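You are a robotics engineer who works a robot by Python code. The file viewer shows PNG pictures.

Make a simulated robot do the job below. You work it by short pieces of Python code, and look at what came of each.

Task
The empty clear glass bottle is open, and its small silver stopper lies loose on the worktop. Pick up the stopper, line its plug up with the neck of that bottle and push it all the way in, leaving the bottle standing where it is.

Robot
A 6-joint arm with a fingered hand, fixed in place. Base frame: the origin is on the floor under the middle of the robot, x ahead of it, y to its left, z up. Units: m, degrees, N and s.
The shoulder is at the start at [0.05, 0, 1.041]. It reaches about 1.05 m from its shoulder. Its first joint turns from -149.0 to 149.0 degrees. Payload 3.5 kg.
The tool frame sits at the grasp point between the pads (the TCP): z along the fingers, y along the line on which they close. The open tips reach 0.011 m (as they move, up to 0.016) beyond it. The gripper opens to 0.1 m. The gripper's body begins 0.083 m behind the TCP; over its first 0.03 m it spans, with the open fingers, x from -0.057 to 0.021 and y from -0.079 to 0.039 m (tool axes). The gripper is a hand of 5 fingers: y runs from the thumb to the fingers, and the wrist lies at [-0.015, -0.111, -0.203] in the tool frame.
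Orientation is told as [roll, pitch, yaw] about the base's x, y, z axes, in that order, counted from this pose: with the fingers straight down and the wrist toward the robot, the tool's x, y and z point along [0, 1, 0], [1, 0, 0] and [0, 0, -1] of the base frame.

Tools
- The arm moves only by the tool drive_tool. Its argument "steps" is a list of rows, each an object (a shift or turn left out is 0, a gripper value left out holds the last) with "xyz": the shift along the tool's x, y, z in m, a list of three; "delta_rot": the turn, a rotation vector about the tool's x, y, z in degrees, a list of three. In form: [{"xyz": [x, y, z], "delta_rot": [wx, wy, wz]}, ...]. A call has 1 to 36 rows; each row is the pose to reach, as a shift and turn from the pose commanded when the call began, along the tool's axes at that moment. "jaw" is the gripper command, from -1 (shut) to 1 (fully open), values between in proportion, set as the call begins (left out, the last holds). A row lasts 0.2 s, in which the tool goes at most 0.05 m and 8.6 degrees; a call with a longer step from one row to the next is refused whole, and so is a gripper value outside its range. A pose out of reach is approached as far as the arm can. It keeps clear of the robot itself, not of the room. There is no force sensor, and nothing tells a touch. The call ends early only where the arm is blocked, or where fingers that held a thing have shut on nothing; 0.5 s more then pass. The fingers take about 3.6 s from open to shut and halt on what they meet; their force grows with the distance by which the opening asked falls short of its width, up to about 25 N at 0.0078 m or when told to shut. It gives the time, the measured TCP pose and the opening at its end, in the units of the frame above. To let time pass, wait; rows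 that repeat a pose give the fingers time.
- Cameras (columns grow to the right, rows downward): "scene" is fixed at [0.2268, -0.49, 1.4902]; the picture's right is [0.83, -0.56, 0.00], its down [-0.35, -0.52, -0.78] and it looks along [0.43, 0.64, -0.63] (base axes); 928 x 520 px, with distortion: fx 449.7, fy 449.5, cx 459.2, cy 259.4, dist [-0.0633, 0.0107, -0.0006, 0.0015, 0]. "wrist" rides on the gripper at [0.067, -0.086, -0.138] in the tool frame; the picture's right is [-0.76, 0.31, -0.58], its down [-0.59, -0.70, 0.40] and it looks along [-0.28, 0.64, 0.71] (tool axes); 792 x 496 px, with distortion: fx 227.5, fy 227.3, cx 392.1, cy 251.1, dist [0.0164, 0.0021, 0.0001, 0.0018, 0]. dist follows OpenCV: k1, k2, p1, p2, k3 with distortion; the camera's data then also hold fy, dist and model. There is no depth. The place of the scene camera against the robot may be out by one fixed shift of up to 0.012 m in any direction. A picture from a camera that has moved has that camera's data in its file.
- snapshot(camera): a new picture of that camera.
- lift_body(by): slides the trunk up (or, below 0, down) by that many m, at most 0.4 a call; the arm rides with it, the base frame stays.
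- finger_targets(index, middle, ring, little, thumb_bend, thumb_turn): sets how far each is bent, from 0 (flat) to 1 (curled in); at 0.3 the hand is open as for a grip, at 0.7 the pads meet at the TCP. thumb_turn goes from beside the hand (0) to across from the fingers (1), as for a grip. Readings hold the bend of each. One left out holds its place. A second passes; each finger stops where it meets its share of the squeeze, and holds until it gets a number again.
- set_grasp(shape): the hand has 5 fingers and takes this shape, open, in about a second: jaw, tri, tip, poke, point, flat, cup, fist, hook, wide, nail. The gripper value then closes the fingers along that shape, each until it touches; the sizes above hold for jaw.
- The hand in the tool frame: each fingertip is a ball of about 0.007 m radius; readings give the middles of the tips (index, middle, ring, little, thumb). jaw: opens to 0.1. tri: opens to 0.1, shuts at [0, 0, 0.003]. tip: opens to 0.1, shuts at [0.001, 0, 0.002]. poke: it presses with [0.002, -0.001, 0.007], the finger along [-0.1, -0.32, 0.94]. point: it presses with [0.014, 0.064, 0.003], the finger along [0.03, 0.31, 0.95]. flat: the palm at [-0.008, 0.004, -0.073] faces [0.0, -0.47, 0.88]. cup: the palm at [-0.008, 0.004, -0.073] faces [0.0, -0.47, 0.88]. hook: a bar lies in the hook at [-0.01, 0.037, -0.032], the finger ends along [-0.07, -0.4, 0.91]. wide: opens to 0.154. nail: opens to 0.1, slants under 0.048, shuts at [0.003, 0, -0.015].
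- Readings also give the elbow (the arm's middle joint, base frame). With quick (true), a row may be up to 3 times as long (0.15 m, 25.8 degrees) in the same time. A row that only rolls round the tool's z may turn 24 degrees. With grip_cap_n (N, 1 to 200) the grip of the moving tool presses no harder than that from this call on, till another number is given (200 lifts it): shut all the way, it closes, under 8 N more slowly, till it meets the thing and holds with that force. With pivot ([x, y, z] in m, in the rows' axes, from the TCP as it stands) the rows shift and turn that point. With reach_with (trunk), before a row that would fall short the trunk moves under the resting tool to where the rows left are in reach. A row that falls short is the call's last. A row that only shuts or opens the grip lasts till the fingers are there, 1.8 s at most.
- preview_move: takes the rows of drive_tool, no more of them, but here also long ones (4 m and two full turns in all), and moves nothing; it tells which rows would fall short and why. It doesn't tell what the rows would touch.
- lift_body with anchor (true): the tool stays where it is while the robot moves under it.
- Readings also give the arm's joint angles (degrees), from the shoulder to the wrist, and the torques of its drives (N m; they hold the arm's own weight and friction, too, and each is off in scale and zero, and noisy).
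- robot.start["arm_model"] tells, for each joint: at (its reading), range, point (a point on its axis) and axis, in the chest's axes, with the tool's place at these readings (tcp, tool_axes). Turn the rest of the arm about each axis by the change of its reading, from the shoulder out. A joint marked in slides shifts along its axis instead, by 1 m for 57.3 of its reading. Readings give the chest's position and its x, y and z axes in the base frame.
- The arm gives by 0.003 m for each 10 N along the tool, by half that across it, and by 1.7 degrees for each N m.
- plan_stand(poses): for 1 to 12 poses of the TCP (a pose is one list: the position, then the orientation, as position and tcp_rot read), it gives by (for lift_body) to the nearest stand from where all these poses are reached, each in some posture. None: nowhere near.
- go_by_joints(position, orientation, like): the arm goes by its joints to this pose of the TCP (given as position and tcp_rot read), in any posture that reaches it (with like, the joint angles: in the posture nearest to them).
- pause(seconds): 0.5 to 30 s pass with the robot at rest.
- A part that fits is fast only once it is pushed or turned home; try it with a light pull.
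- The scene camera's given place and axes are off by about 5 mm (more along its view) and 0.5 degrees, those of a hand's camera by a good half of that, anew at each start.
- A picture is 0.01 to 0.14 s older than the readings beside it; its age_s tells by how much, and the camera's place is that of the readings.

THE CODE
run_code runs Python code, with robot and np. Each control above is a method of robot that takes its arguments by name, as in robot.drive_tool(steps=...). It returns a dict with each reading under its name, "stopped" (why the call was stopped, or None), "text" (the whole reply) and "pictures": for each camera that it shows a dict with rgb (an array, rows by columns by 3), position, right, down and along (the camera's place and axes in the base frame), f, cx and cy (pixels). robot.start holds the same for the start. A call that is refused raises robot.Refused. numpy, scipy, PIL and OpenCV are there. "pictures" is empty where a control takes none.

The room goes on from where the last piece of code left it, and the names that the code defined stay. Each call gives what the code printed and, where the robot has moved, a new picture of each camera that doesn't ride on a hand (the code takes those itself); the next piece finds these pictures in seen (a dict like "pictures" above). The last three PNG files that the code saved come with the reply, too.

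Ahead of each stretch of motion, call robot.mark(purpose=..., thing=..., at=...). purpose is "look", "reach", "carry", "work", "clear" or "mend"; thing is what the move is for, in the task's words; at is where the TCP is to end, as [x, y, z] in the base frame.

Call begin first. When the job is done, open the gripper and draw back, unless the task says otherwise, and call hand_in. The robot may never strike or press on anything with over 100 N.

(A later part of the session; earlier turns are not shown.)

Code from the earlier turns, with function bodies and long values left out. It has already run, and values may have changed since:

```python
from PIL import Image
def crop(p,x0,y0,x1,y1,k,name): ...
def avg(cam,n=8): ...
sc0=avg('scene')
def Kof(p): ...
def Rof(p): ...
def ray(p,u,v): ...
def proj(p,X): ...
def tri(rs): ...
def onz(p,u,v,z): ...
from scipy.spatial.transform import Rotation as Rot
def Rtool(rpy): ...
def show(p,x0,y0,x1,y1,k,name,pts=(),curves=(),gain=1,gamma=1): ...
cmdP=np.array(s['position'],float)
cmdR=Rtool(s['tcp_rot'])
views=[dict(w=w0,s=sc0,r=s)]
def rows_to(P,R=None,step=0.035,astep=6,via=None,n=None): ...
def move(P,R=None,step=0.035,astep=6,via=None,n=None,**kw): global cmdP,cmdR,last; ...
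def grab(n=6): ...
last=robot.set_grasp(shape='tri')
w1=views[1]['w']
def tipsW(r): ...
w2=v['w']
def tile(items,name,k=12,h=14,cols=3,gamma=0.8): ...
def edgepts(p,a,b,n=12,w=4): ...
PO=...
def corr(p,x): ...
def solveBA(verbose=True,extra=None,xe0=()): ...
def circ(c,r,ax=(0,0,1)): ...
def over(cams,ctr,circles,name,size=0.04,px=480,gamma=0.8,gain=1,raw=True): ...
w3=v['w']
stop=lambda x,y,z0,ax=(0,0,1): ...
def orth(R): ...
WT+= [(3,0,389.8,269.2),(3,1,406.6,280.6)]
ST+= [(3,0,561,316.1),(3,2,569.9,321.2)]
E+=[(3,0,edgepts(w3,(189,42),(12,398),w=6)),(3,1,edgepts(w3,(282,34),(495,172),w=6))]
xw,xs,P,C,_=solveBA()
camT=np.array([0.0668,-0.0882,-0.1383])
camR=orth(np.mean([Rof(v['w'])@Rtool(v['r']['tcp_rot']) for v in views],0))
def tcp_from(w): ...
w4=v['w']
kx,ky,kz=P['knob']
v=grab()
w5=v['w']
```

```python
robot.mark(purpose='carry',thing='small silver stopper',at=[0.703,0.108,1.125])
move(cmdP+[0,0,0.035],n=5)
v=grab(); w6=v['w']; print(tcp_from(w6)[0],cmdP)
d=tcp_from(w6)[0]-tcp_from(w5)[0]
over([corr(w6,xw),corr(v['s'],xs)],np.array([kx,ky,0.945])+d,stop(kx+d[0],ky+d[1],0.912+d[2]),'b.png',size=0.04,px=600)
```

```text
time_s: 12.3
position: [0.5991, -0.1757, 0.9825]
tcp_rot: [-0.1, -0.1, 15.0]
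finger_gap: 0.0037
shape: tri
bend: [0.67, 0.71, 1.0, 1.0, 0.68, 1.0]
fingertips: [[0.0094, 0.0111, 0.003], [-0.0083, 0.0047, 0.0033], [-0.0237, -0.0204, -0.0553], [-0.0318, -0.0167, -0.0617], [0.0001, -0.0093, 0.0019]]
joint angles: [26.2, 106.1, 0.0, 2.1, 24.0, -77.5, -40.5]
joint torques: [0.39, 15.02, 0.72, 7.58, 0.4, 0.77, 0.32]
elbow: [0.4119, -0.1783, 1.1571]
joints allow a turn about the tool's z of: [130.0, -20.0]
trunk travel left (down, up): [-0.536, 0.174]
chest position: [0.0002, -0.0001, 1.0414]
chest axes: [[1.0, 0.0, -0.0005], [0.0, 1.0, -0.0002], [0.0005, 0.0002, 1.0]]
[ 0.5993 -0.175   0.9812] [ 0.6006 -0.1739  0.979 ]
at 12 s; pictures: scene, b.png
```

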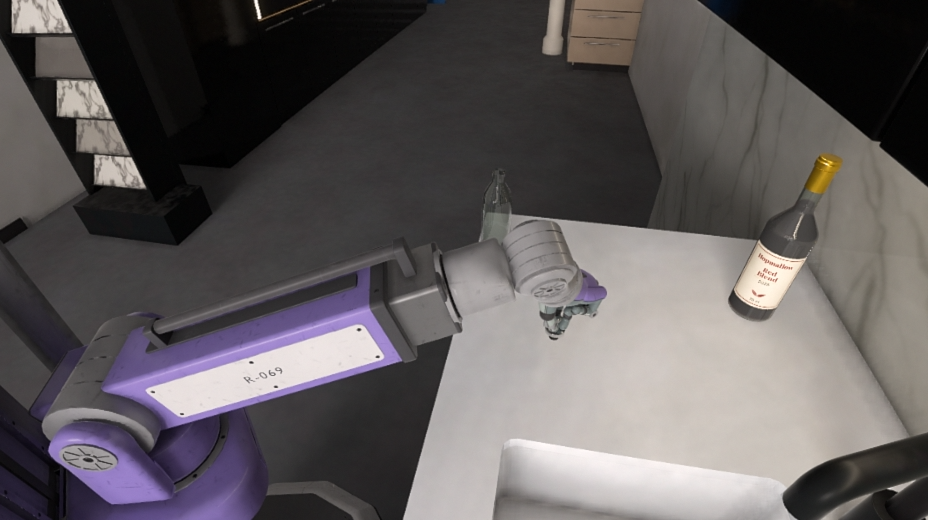

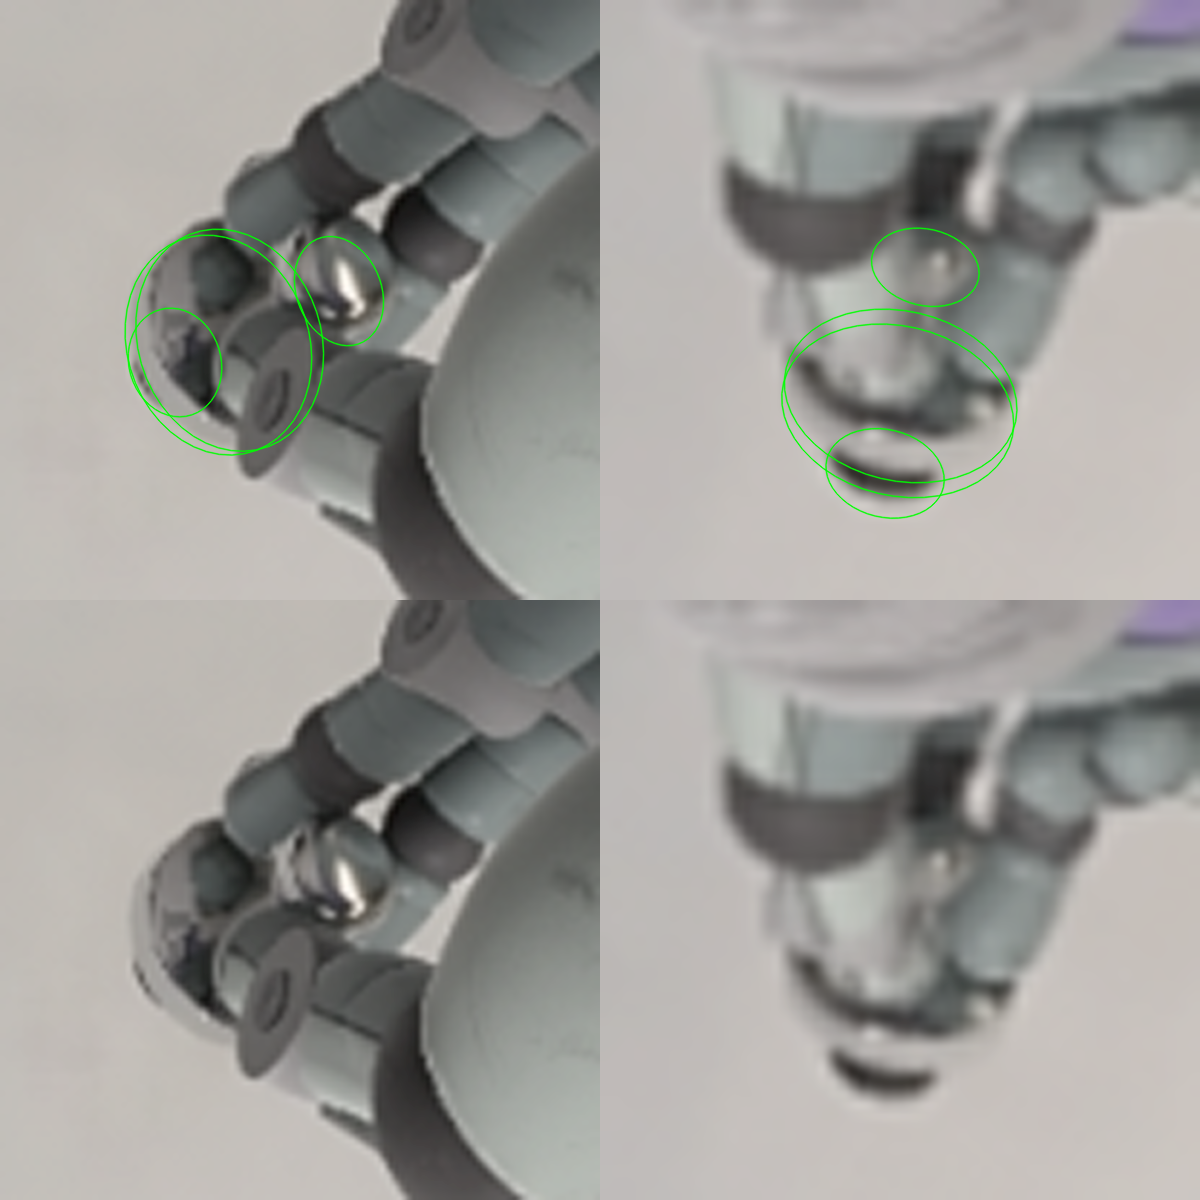

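```python
move([0.693,0.072,1.138],Rtool([0,0,5]),via=[0.62,-0.13,1.14],n=14)
v=grab(10); w7=v['w']; print(tcp_from(w7)[0],cmdP)
Image.fromarray(w7['rgb']).save('a.png')
bx,by,bz=0.7032,0.108,1.0793
cs=[circ([bx,by,bz],r) for r in (0.0125,0.008)]
over([corr(w7,xw),corr(v['s'],xs)],[0.698,0.09,1.1],cs,'b.png',size=0.05,px=700,gamma=0.7)
```

```text
time_s: 15.7
position: [0.6931, 0.0723, 1.1407]
tcp_rot: [0.1, -0.1, 5.1]
finger_gap: 0.0045
shape: tri
bend: [0.67, 0.71, 1.0, 1.0, 0.68, 1.0]
fingertips: [[0.008, 0.0104, 0.003], [-0.0083, 0.0047, 0.0033], [-0.0236, -0.0193, -0.0562], [-0.0318, -0.0167, -0.0617], [0.0001, -0.0093, 0.0019]]
joint angles: [-4.9, 119.5, 0.0, 7.7, 0.2, -82.3, 0.0]
joint torques: [0.42, 17.12, 0.74, 12.84, -0.11, 0.87, 0.3]
elbow: [0.4968, 0.0382, 1.2953]
joints allow a turn about the tool's z of: [80.0, -50.0]
trunk travel left (down, up): [-0.536, 0.174]
chest position: [0.0013, -0.0, 1.0414]
chest axes: [[1.0, 0.0, -0.0007], [0.0, 1.0, -0.0008], [0.0007, 0.0008, 1.0]]
[0.6942 0.0709 1.14  ] [0.693 0.072 1.138]
at 16 s; pictures: scene, a.png, b.png
```

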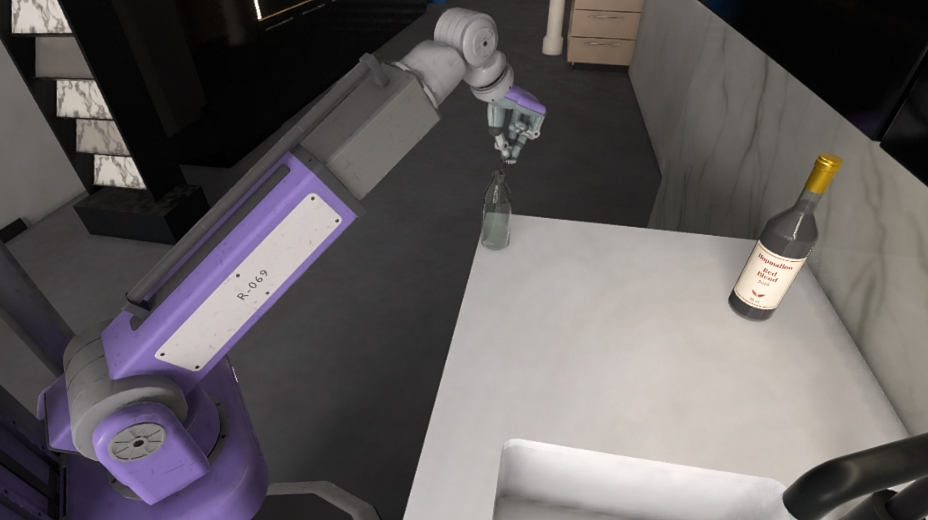

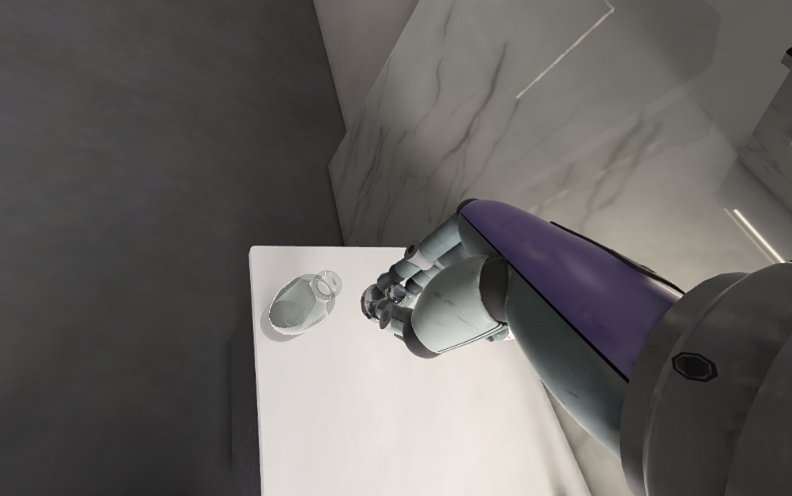

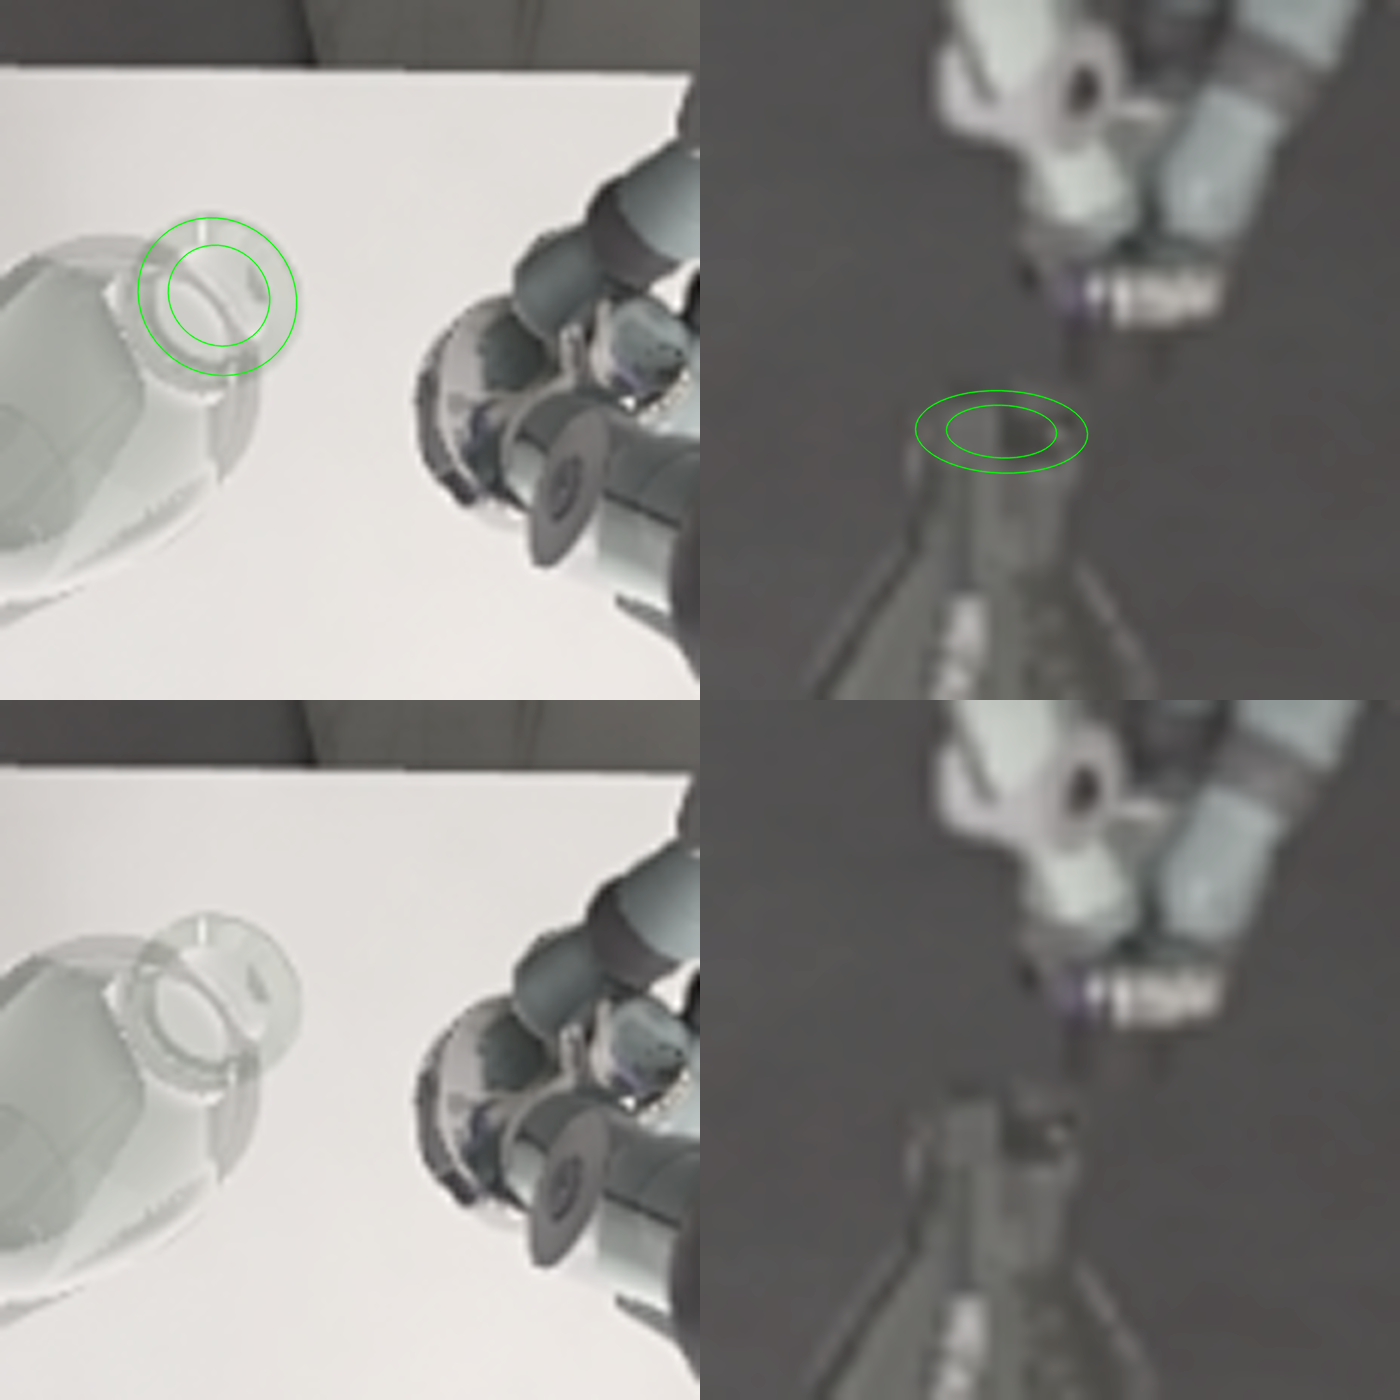

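```python
ims=[show(p,350,265,420,335,10,None,gamma=0.75) for p in (w4,w5,w6,w7)]
Image.fromarray(np.vstack([np.hstack(ims[:2]),np.hstack(ims[2:])])).save('a.png')
s7=views[7]['s']
show(s7,485,130,535,185,20,'b.png',gamma=0.7,gain=1.5)
dd=np.clip(128+4*(s7['rgb'].astype(float)-sc0['rgb'].astype(float)),0,255).astype(np.uint8)
show(dict(rgb=dd),485,130,535,185,20,'c.png')
```

```text
at 16 s; pictures: a.png, b.png, c.png
```

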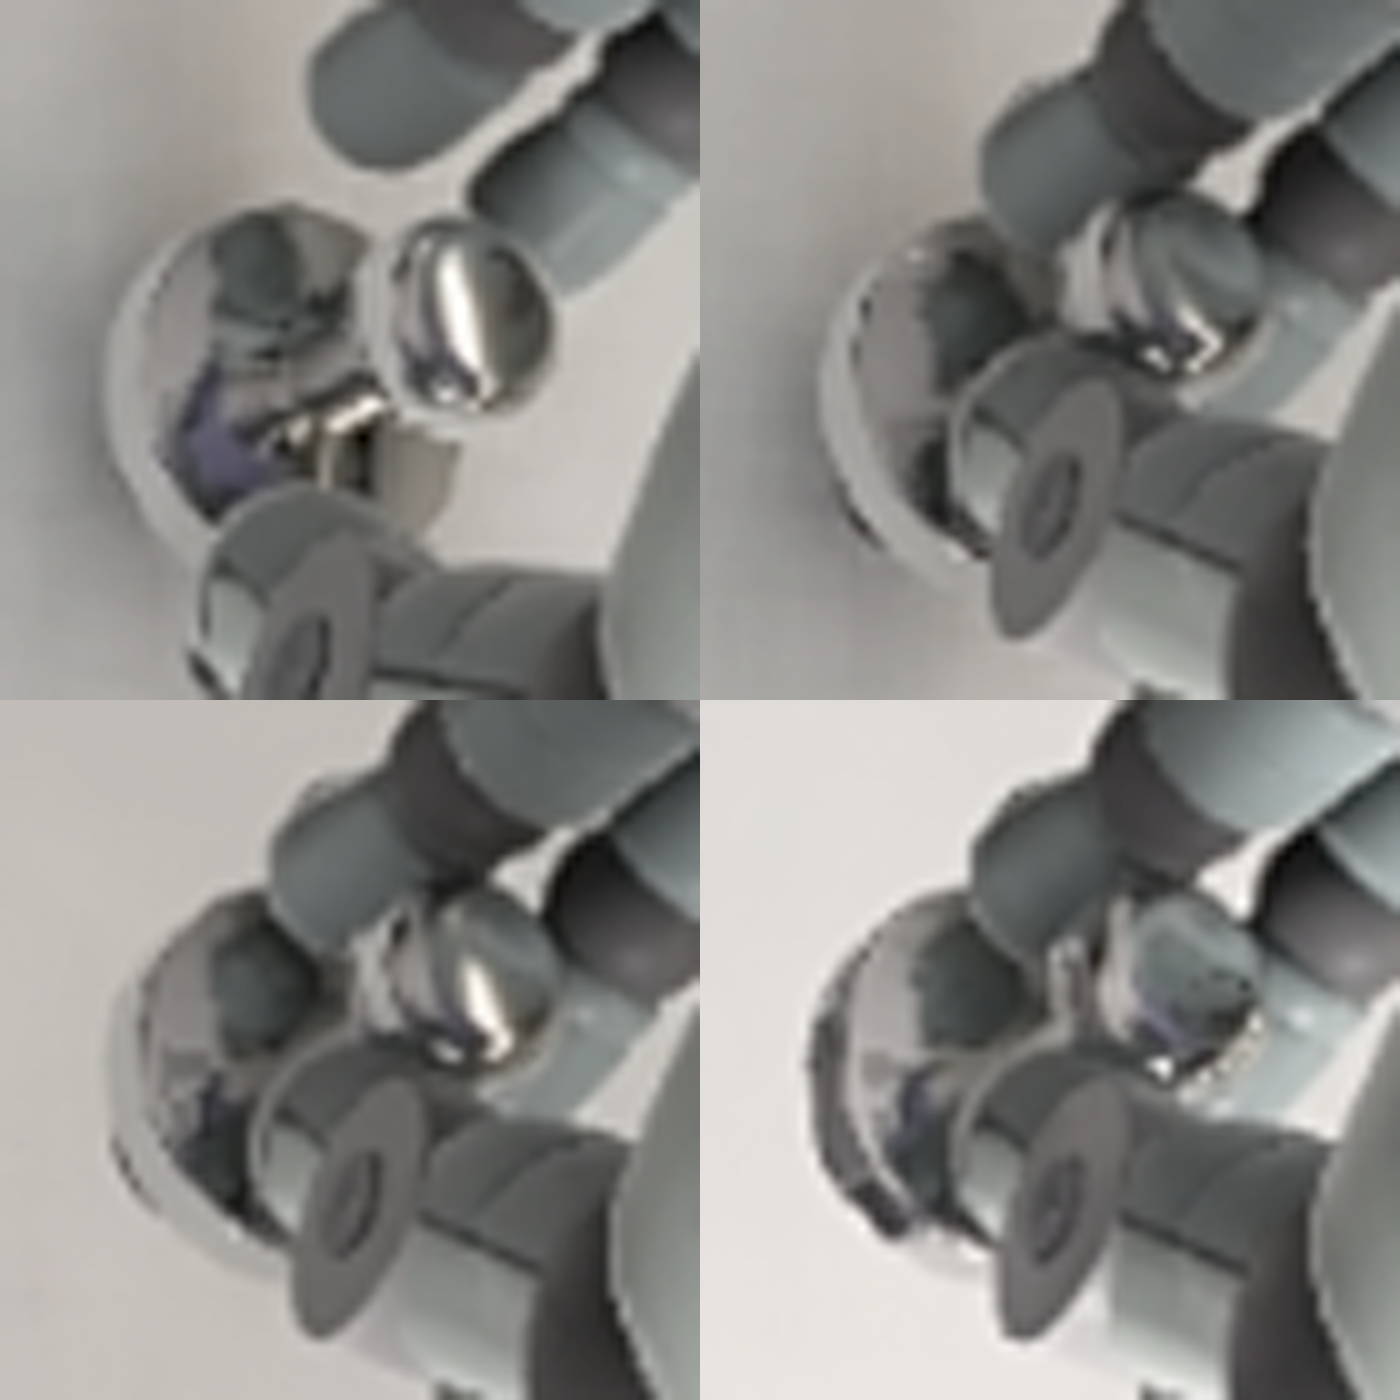

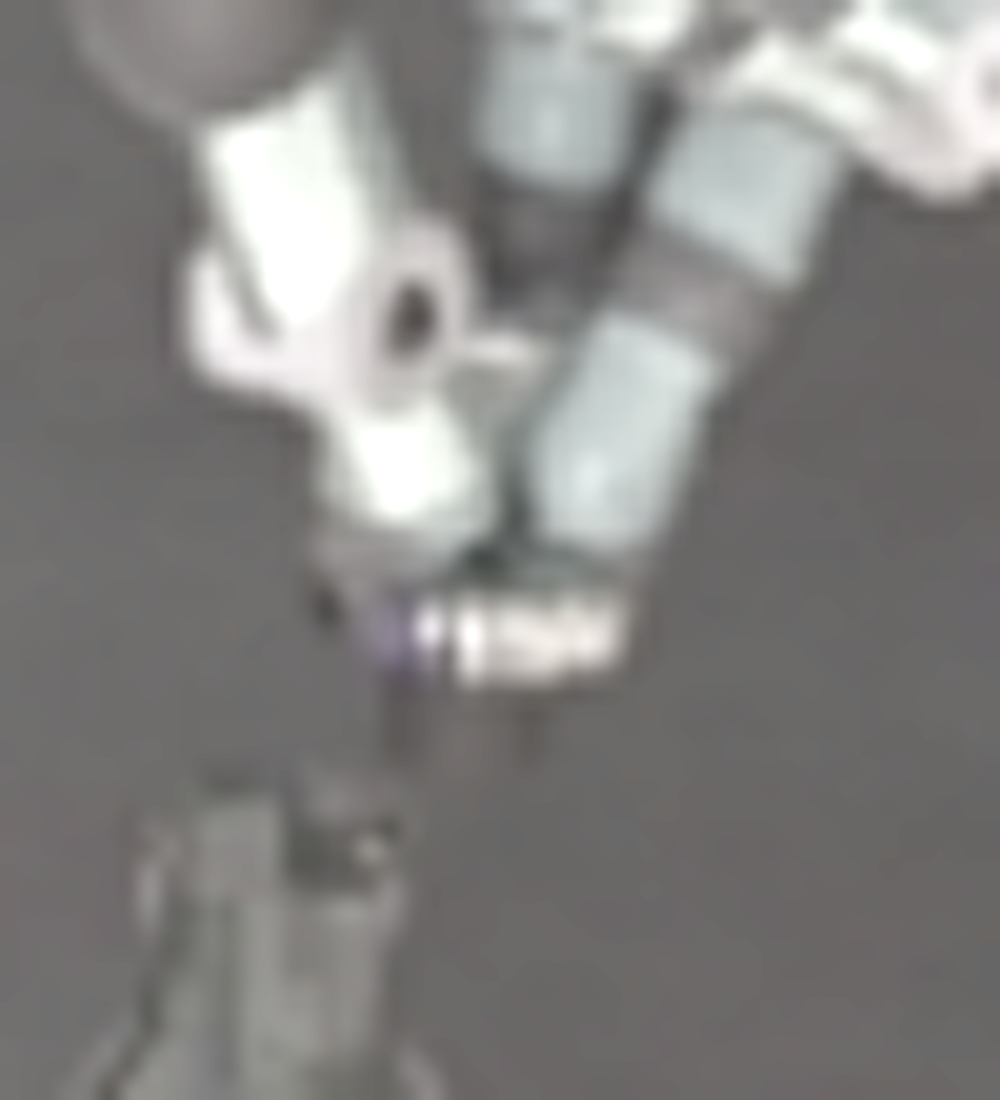

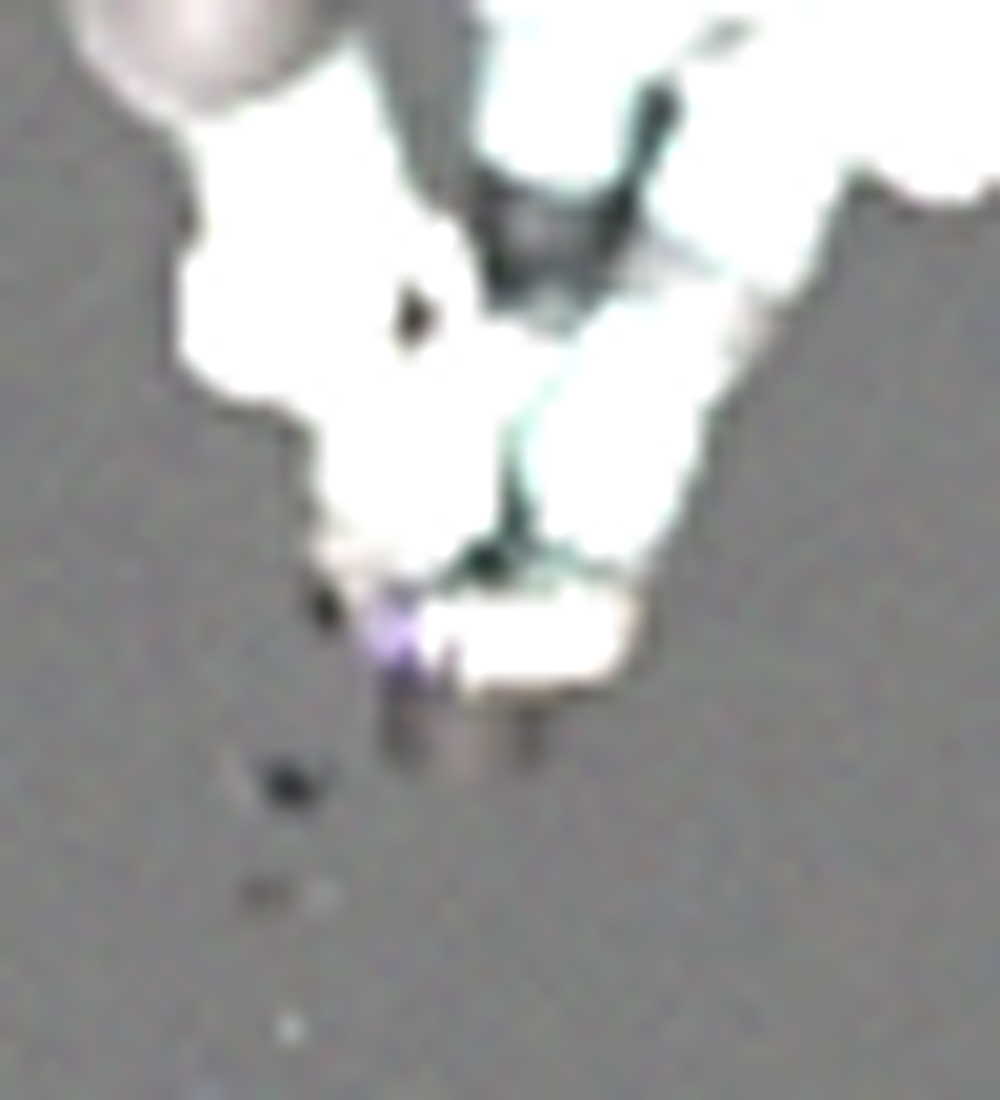

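```python
s6=views[6]['s']
Image.fromarray(np.hstack([show(sc0,538,325,572,361,20,None),show(s6,538,308,572,344,20,None)])).save('a.png')
def stretch(p,lo,hi): return dict(rgb=np.clip((p['rgb'].astype(float)-lo)/(hi-lo)*255,0,255).astype(np.uint8))
Image.fromarray(np.hstack([show(stretch(w7,130,235),305,264,349,308,16,None),show(stretch(w1,30,235),338,186,382,230,16,None,gamma=0.8)])).save('b.png')
scm=dict(sc0); scm['rgb']=np.mean([views[i]['s']['rgb'] for i in (0,3,4,5)],0)
Image.fromarray(np.hstack([show(stretch(scm,25,100),481,162,517,198,20,None),show(stretch(w2,25,100),240,0,300,60,12,None)])).save('c.png')
```

```text
at 16 s; pictures: a.png, b.png, c.png
```

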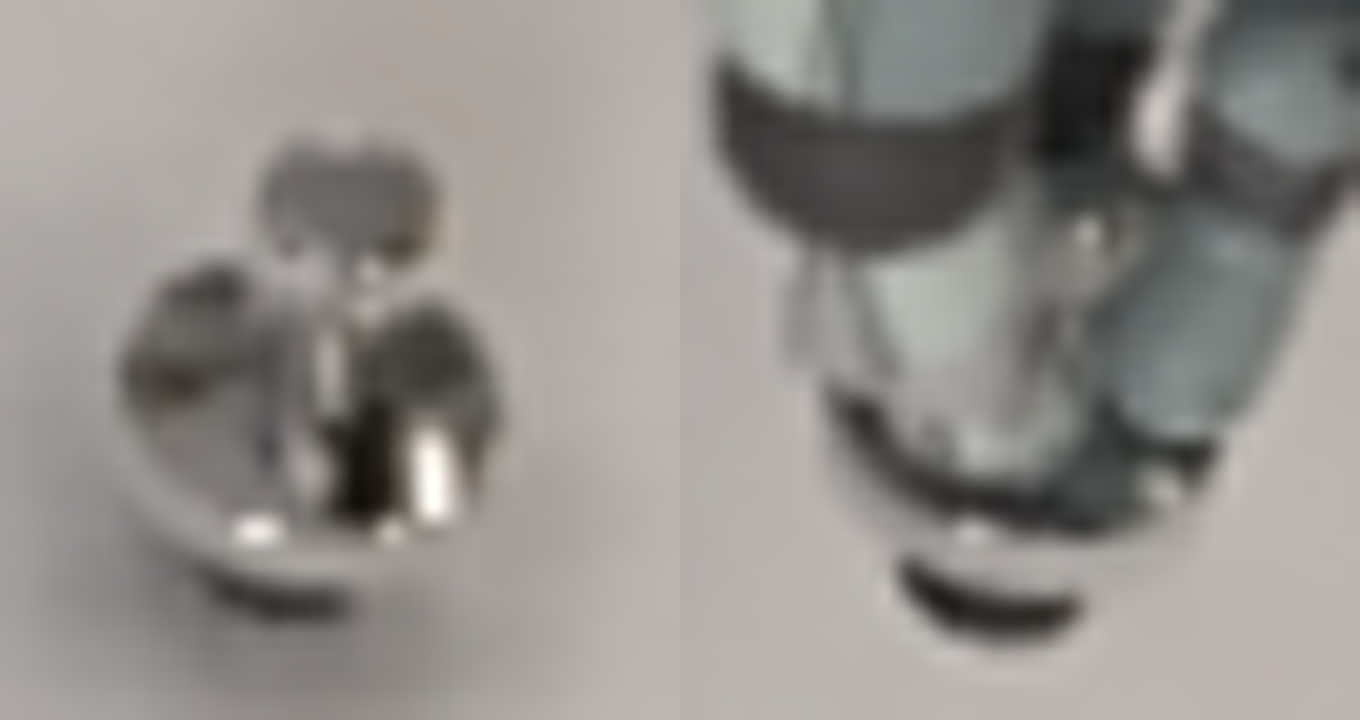

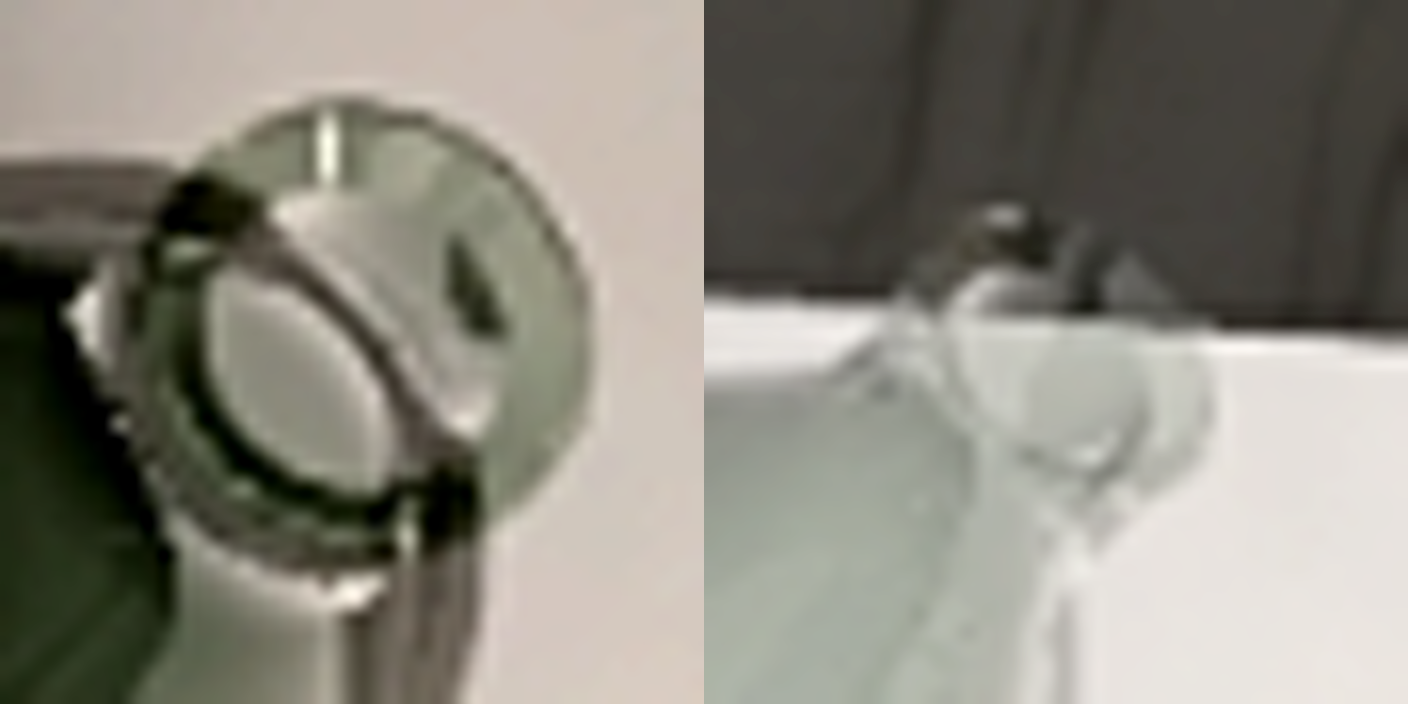

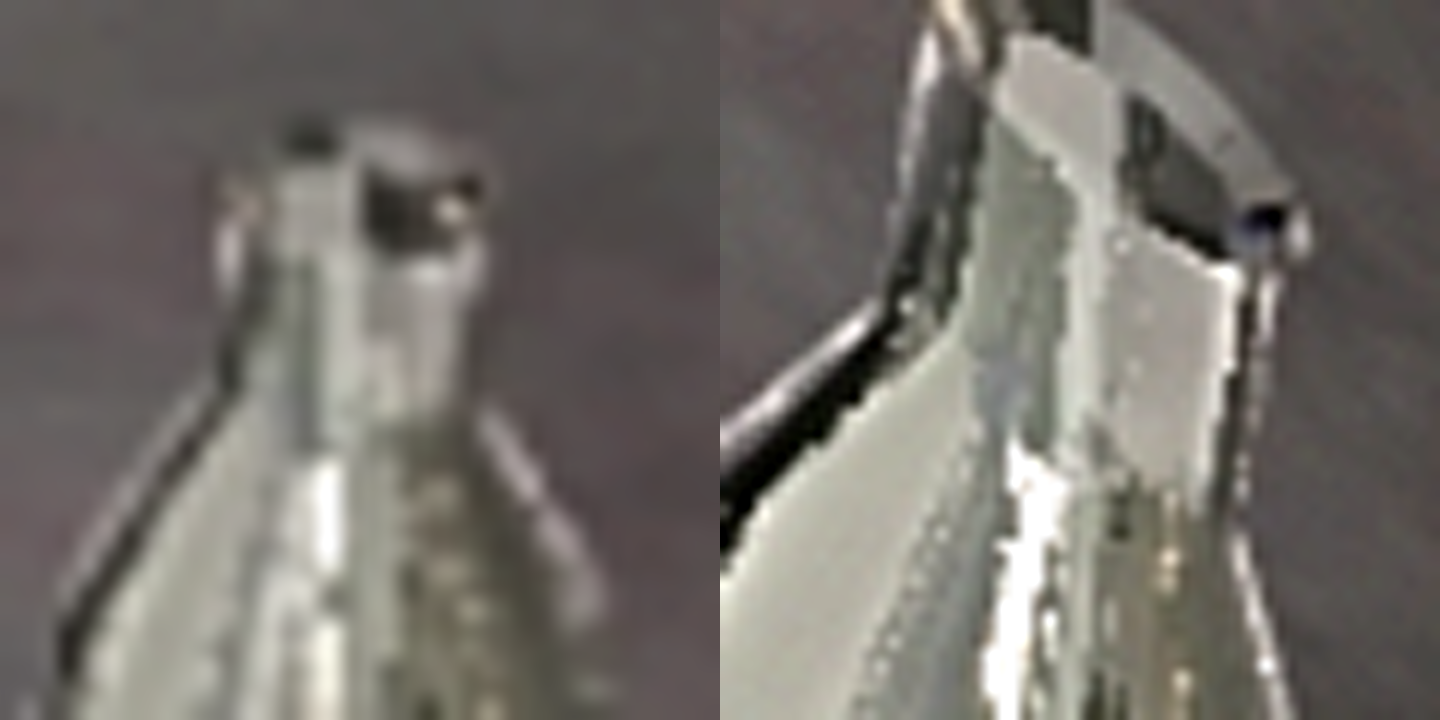

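```python
def px(o,k,pts,off=(0,0)): return (np.array(pts,float)-off+0.5)/k-0.5+o
def cdist(p,c,r,ax,pts):
    ax=np.array(ax,float);ax/=np.linalg.norm(ax);a=np.cross(ax,[0,1,0]);a/=np.linalg.norm(a);b=np.cross(ax,a)
    t=np.linspace(0,2*np.pi,97); q=proj(p,np.array(c)+r*(np.outer(np.cos(t),a)+np.outer(np.sin(t),b)))
    m=(q[1:]+q[:-1])/2; d=q[1:]-q[:-1]; d/=np.linalg.norm(d,axis=1)[:,None]
    i=np.argmin(((pts[:,None]-m[None])**2).sum(2),1); e=pts-m[i]
    return e[:,0]*d[i,1]-e[:,1]*d[i,0]
MO=[(7,0,px((305,264),16,[(340,97),(430,115),(510,175),(570,260),(593,350),(575,450),(520,520),(240,128)])),
    (7,1,px((305,264),16,[(330,185),(265,212),(440,220),(505,330),(490,425)])),
    (1,0,px((338,186),16,[(1000,203),(1080,220),(1160,280),(1215,380),(1190,470),(950,230)],(704,0))),
    (1,1,px((338,186),16,[(1000,268),(1100,290),(1148,390)],(704,0))),
    ('s',0,px((481,162),20,[(310,118),(390,120),(460,150),(488,195),(218,195)])),
    (2,0,px((240,0),12,[(1130,8),(1200,65),(1260,140),(1305,215)],(720,0)))]
TB=[('s',0,px((538,325),20,[(290,624),(230,610),(345,612),(197,580)])),
    ('s',1,px((538,325),20,[(290,590),(200,560),(400,575),(130,490)])),
    ('s',2,px((538,325),20,[(118,370),(160,285),(220,262),(500,410),(470,330),(350,535),(170,480)])),
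    (4,1,px((350,265),10,[(104,380),(112,330),(108,440),(130,500),(165,555)])),
    (4,2,px((350,265),10,[(141,345),(155,450),(200,520),(290,204),(350,222),(460,450),(445,510),(240,212)]))]
HD=[(7,7,1,px((350,265),10,[(808,1080),(815,1025),(818,1150),(850,1205),(893,1242)],(700,700))),
    (7,7,2,px((350,265),10,[(843,1020),(846,1090),(875,1170),(920,1225),(960,888),(900,912),(865,950)],(700,700))),
    ('s',6,0,px((538,308),20,[(1010,645),(940,625),(900,575),(1070,625)],(680,0))),
    ('s',6,1,px((538,308),20,[(1010,592),(930,565),(1080,595)],(680,0))),
    ('s',6,2,px((538,308),20,[(828,400),(870,465),(960,520),(1080,538),(1170,515),(1222,460)],(680,0))),
    ('s',7,0,px((485,130),20,[(383,745),(547,755),(460,795)])),
    ('s',7,1,px((485,130),20,[(480,685),(550,682),(605,662),(390,668),(308,605),(632,620)]))]
PO['knob'].append((4,*px((350,265),10,[(470,316)])[0]))
kn7=px((350,265),10,[(478,278)])[0]
E+=[(7,1,edgepts(w7,(260,246),(398,248),w=4))]
PO['corner'].append((7,252.5,245.8))
ST+=[(7,1,*px((485,130),20,[(605,480)])[0])]
def hand2w(c,p): # point in the nominal tool frame, tied to the fitted camera
    return c['position']+Rof(c).T@(camRc@(np.array(p)-camTc))
_c=corr(dict(position=camT,right=camR[0],down=camR[1],along=camR[2]),xw); camTc=_c['position']; camRc=Rof(_c)
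def extra(xe,C,P):
    M=xe[:3]; rr=xe[3:5]; rp,rf,h1,h2=xe[5:9]; pb=xe[9:12]; a=np.r_[xe[12:14],-1]; a/=np.linalg.norm(a)
    z0=P['corner'][2]; hk=P['knob'][2]-z0; prof=[(0,rp),(h1,rf),(h2,rf)]; o=[]
    for c,i,pts in MO: o.append(cdist(C[c],M,rr[i],(0,0,1),pts)/0.4)
    for c,i,pts in TB: o.append(cdist(C[c],np.r_[P['knob'][:2],z0+prof[i][0]],prof[i][1],(0,0,1),pts)/0.4)
    for c,vi,i,pts in HD:
        B=hand2w(C[vi],pb); A=hand2w(C[vi],pb+a)-B
        o.append(cdist(C[c],B+A*prof[i][0],prof[i][1],A,pts)/0.4)
    o.append((proj(C[7],hand2w(C[7],pb+a*hk))[0]-kn7)/0.4)
    return np.concatenate(o)
xw2,xs2,P,C,xe=solveBA(True,extra,[bx,by,bz,0.013,0.008,0.008,0.0155,0.012,0.016,0,0,0.034,0,0.05])
pb=xe[9:12]; a=np.r_[xe[12:14],-1]; a/=np.linalg.norm(a)
B=hand2w(C[7],pb); A=hand2w(C[7],pb+a)-B; M=xe[:3]
print('plug bottom',B,'axis',A,'mouth',M,'tcp',hand2w(C[7],[0,0,0]))
def stopc(B,A): return [circ(B+A*h,r,A) for h,r in [(0,xe[5]),(xe[7],xe[6]),(xe[8],xe[6]),(0.041,0.007)]]
over([C[7],dict(C['s'],rgb=s7['rgb'])],[0.698,0.085,1.11],stopc(B,A)+[circ(M,r) for r in xe[3:5]],'b.png',size=0.05,px=700,gamma=0.7)
```

```text
xw [-0.0019 -0.0028  0.0046  0.0009 -0.0007 -0.0004] [0.0004 0.0004 0.0006 0.0012 0.0014 0.0013]
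xs [-0.0106 -0.0012  0.0034  0.0063  0.0037 -0.0057] [0.0014 0.0014 0.0011 0.0018 0.0019 0.001 ]
{'knob': array([ 0.6004, -0.1765,  0.9535]), 'wine': array([ 0.9658, -0.3067,  1.2099]), 'corner': array([0.76  , 0.2149, 0.9116])} 44.8870406914962 0.023555161085512876 [ 0.7008  0.1084  1.0816  0.0137  0.0085  0.0076  0.0152  0.0137  0.0196
  0.0003 -0.0003  0.0327  0.0393  0.0349]
[0.0005 0.0004 0.0007 0.0013 0.0007 0.0007 0.0007 0.0006 0.0007 0.0013
 0.0011 0.0006 0.0004 0.0006 0.0002 0.0002 0.0003 0.0001 0.0005 0.0005
 0.0004 0.0005 0.0007 0.0137 0.0156]
prior [-0.6 -0.9  1.5  0.2 -0.1 -0.1 -1.2 -0.1  0.4  0.8  0.5 -0.7  0.4 -0.1
 -0.1 -0.2  0.1 -0.4 -0.2 -0.3  0.5  0.6  1.1  0.2 -0.6  0.1 -0.   0.
  0.  -0.   1.5 -0.7  0.4 -0.5  0.1 -0.4 -0.1 -0.7  0.3 -0.   0.1  0.1
 -0.7  0.  -0.1  0.7 -0.5 -0.1  0.   0.3 -0.1 -0.   0.   0.  -0.4 -0.6
  0.1  0.6  1.1 -0.2]
pts [ 1.2 -0.5  0.6 -0.7 -1.1  0.1 -0.4  1.1  0.2  0.9  0.8  0.3  0.7  0.1
 -0.5  0.   0.  -0.2  0.1 -0.1 -2.9 -0.2 -4.1 -1.7]
wt [-1.6 -0.1 -0.7 -1.4  0.8  0.9  0.3  0.3 -0.4 -0.4]
st [-1.  -0.4  0.  -0.4  1.4  1.3  0.6  1.   0.1 -1.7  0.2  0.7 -0.5  0.3
  0.5 -0.2  1.4  0.1 -1.5 -1.4]
edge [ 0.4  0.2  0.1  0.1  0.2  0.2  0.   0.1 -0.  -0.1 -0.2 -0.4 -0.1  0.
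  0.3  0.1 -0.2 -0.  -0.1  0.1 -0.3 -0.1  0.1 -0.2  0.5  0.5  0.4  0.4
  0.3  0.2  0.2  0.1  0.1 -0.  -0.1 -0.   0.3  0.6  0.4  0.1  0.3  0.4
  0.1  0.   0.2  0.1 -0.1 -0.   0.1  0.3  0.1 -0.1 -0.1 -0.3 -0.3 -0.3
 -0.1  0.1  0.3  0.2  0.3  0.1  0.1  0.2 -0.1  0.  -0.2 -0.  -0.2 -0.2
 -0.1 -0.2 -0.1  0.1  0.4  0.1  0.2 -0.1 -0.   0.  -0.4 -0.2 -0.2  0.2
  0.1  0.1  0.3  0.1  0.   0.1  0.1  0.1 -0.1 -0.1 -0.2  0.1  0.   0.
  0.1  0.   0.1  0.  -0.1 -0.  -0.   0.   0.   0.  -0.1 -0.2 -0.2 -0.3
 -0.5 -0.4 -0.4 -0.5 -0.8 -1.1 -1.1]
extra [-0.7 -0.4  0.9  0.8  0.1 -0.6 -0.6  0.2 -0.6 -0.9  0.9  0.7 -1.1 -0.3
 -0.6 -0.6 -0.6  1.   1.8  0.2  0.   1.5 -0.2 -0.4  0.1  0.3  2.   0.2
 -0.3  0.6 -1.3 -0.3 -0.6 -0.5 -0.4 -0.6 -0.7  0.2 -0.2  0.   0.1  1.1
  0.4  0.2  0.7 -0.3  0.3  0.2 -0.  -0.2 -1.5  0.   0.3  1.2 -0.3 -0.4
 -0.1 -0.8  0.4  0.5  1.  -0.7 -0.2  1.3 -0.1 -0.2 -0.8 -1.1  0.2 -0.1
 -0.4  0.3  0.4  0.3  0.4  0.1  0.7 -0.3  0.2  0.7  0.6  0.1 -0.6 -0.8
  0.1  0.5 -0.6 -0.2 -0.3  0.2  0.4  0.6  2.  -0.1  0.2]
plug bottom [0.6933 0.0715 1.1075] axis [0.031  0.0387 0.9988] mouth [0.7008 0.1084 1.0816] tcp [0.6936 0.0711 1.1402]
at 16 s; pictures: b.png
```

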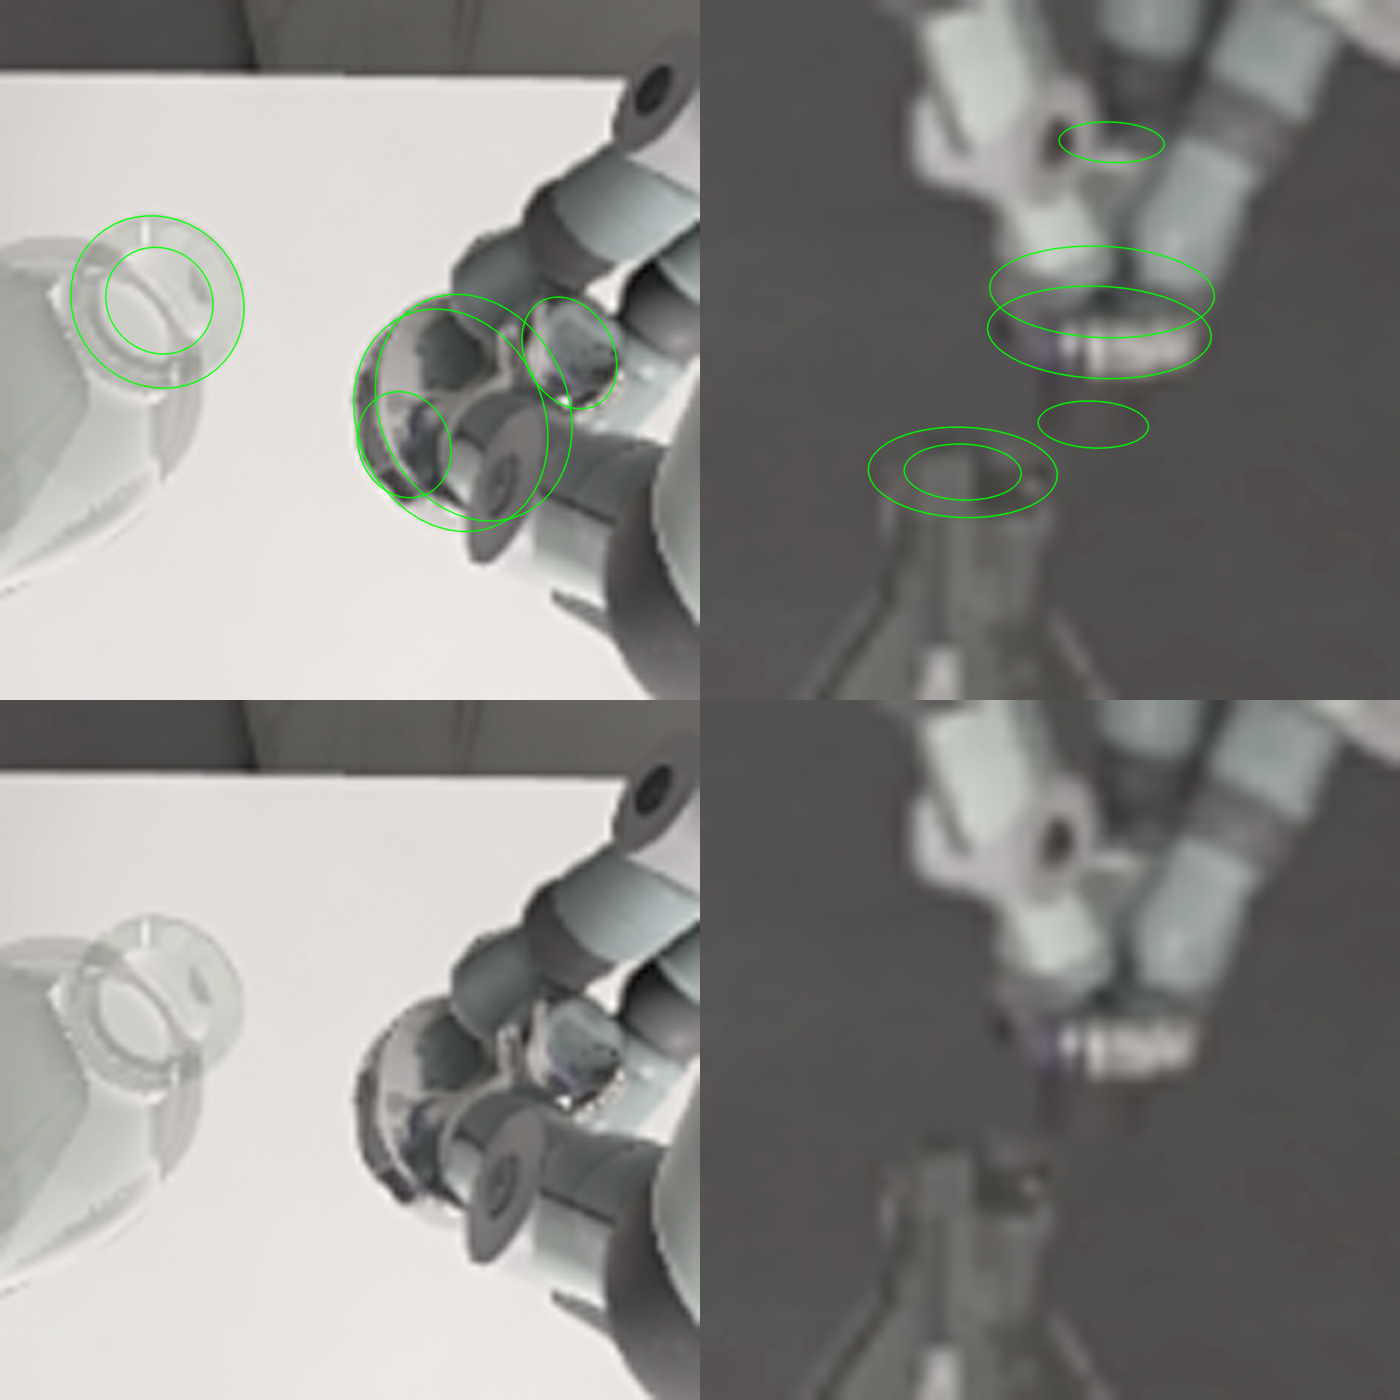

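```python
PO['corner'].pop()
xw2,xs2,P,C,xe=solveBA(False,extra,xe)
pb=xe[9:12]; a=np.r_[xe[12:14],-1]; a/=np.linalg.norm(a)
B=hand2w(C[7],pb); A=hand2w(C[7],pb+a)-B; M=xe[:3]; T=hand2w(C[7],[0,0,0]); print(B,A,M)
dR=Rot.from_rotvec(np.cross(A,[0,0,1])).as_matrix()
Tn=M+[0,0,0.006]+dR@(T-B)
robot.mark(purpose='carry',thing='small silver stopper',at=Tn.round(4).tolist())
tgt=cmdP+(Tn-T)
move(tgt,dR@cmdR,via=tgt+[0,0,0.018],n=7)
v=grab(10); w8=v['w']; s8=v['s']; print(tcp_from(w8)[0],Tn)
c8=corr(w8,xw2); B=hand2w(c8,pb); A=hand2w(c8,pb+a)-B; print(B-M,A)
Image.fromarray(w8['rgb']).save('a.png')
over([c8,dict(C['s'],rgb=s8['rgb'])],M+[0,0,0.012],stopc(B,A)+[circ(M,r) for r in xe[3:5]],'b.png',size=0.04,px=700,gamma=0.7)
```

```text
[0.6933 0.0714 1.1076] [0.0322 0.0386 0.9987] [0.7008 0.1083 1.0817]
time_s: 17.4
position: [0.6992, 0.1058, 1.1208]
tcp_rot: [1.9, -2.0, 5.0]
finger_gap: 0.004
shape: tri
bend: [0.67, 0.71, 1.0, 1.0, 0.68, 1.0]
fingertips: [[0.008, 0.0104, 0.003], [-0.0083, 0.0047, 0.0033], [-0.0236, -0.0193, -0.0562], [-0.0318, -0.0167, -0.0617], [0.0001, -0.0093, 0.0019]]
joint angles: [-7.8, 117.3, 0.0, 7.2, -0.2, -78.2, 3.4]
joint torques: [0.41, 16.65, 0.74, 11.94, -0.12, 1.04, 0.32]
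elbow: [0.4947, 0.0605, 1.272]
joints allow a turn about the tool's z of: [90.0, -60.0]
trunk travel left (down, up): [-0.536, 0.174]
chest position: [0.0013, 0.0001, 1.0414]
chest axes: [[1.0, 0.0, -0.0008], [0.0, 1.0, -0.0009], [0.0008, 0.0009, 1.0]]
[0.6999 0.1065 1.1201] [0.7002 0.1067 1.1202]
[-0.0005 -0.0003  0.0062] [0.0022 0.0061 1.    ]
at 17 s; pictures: scene, a.png, b.png
```

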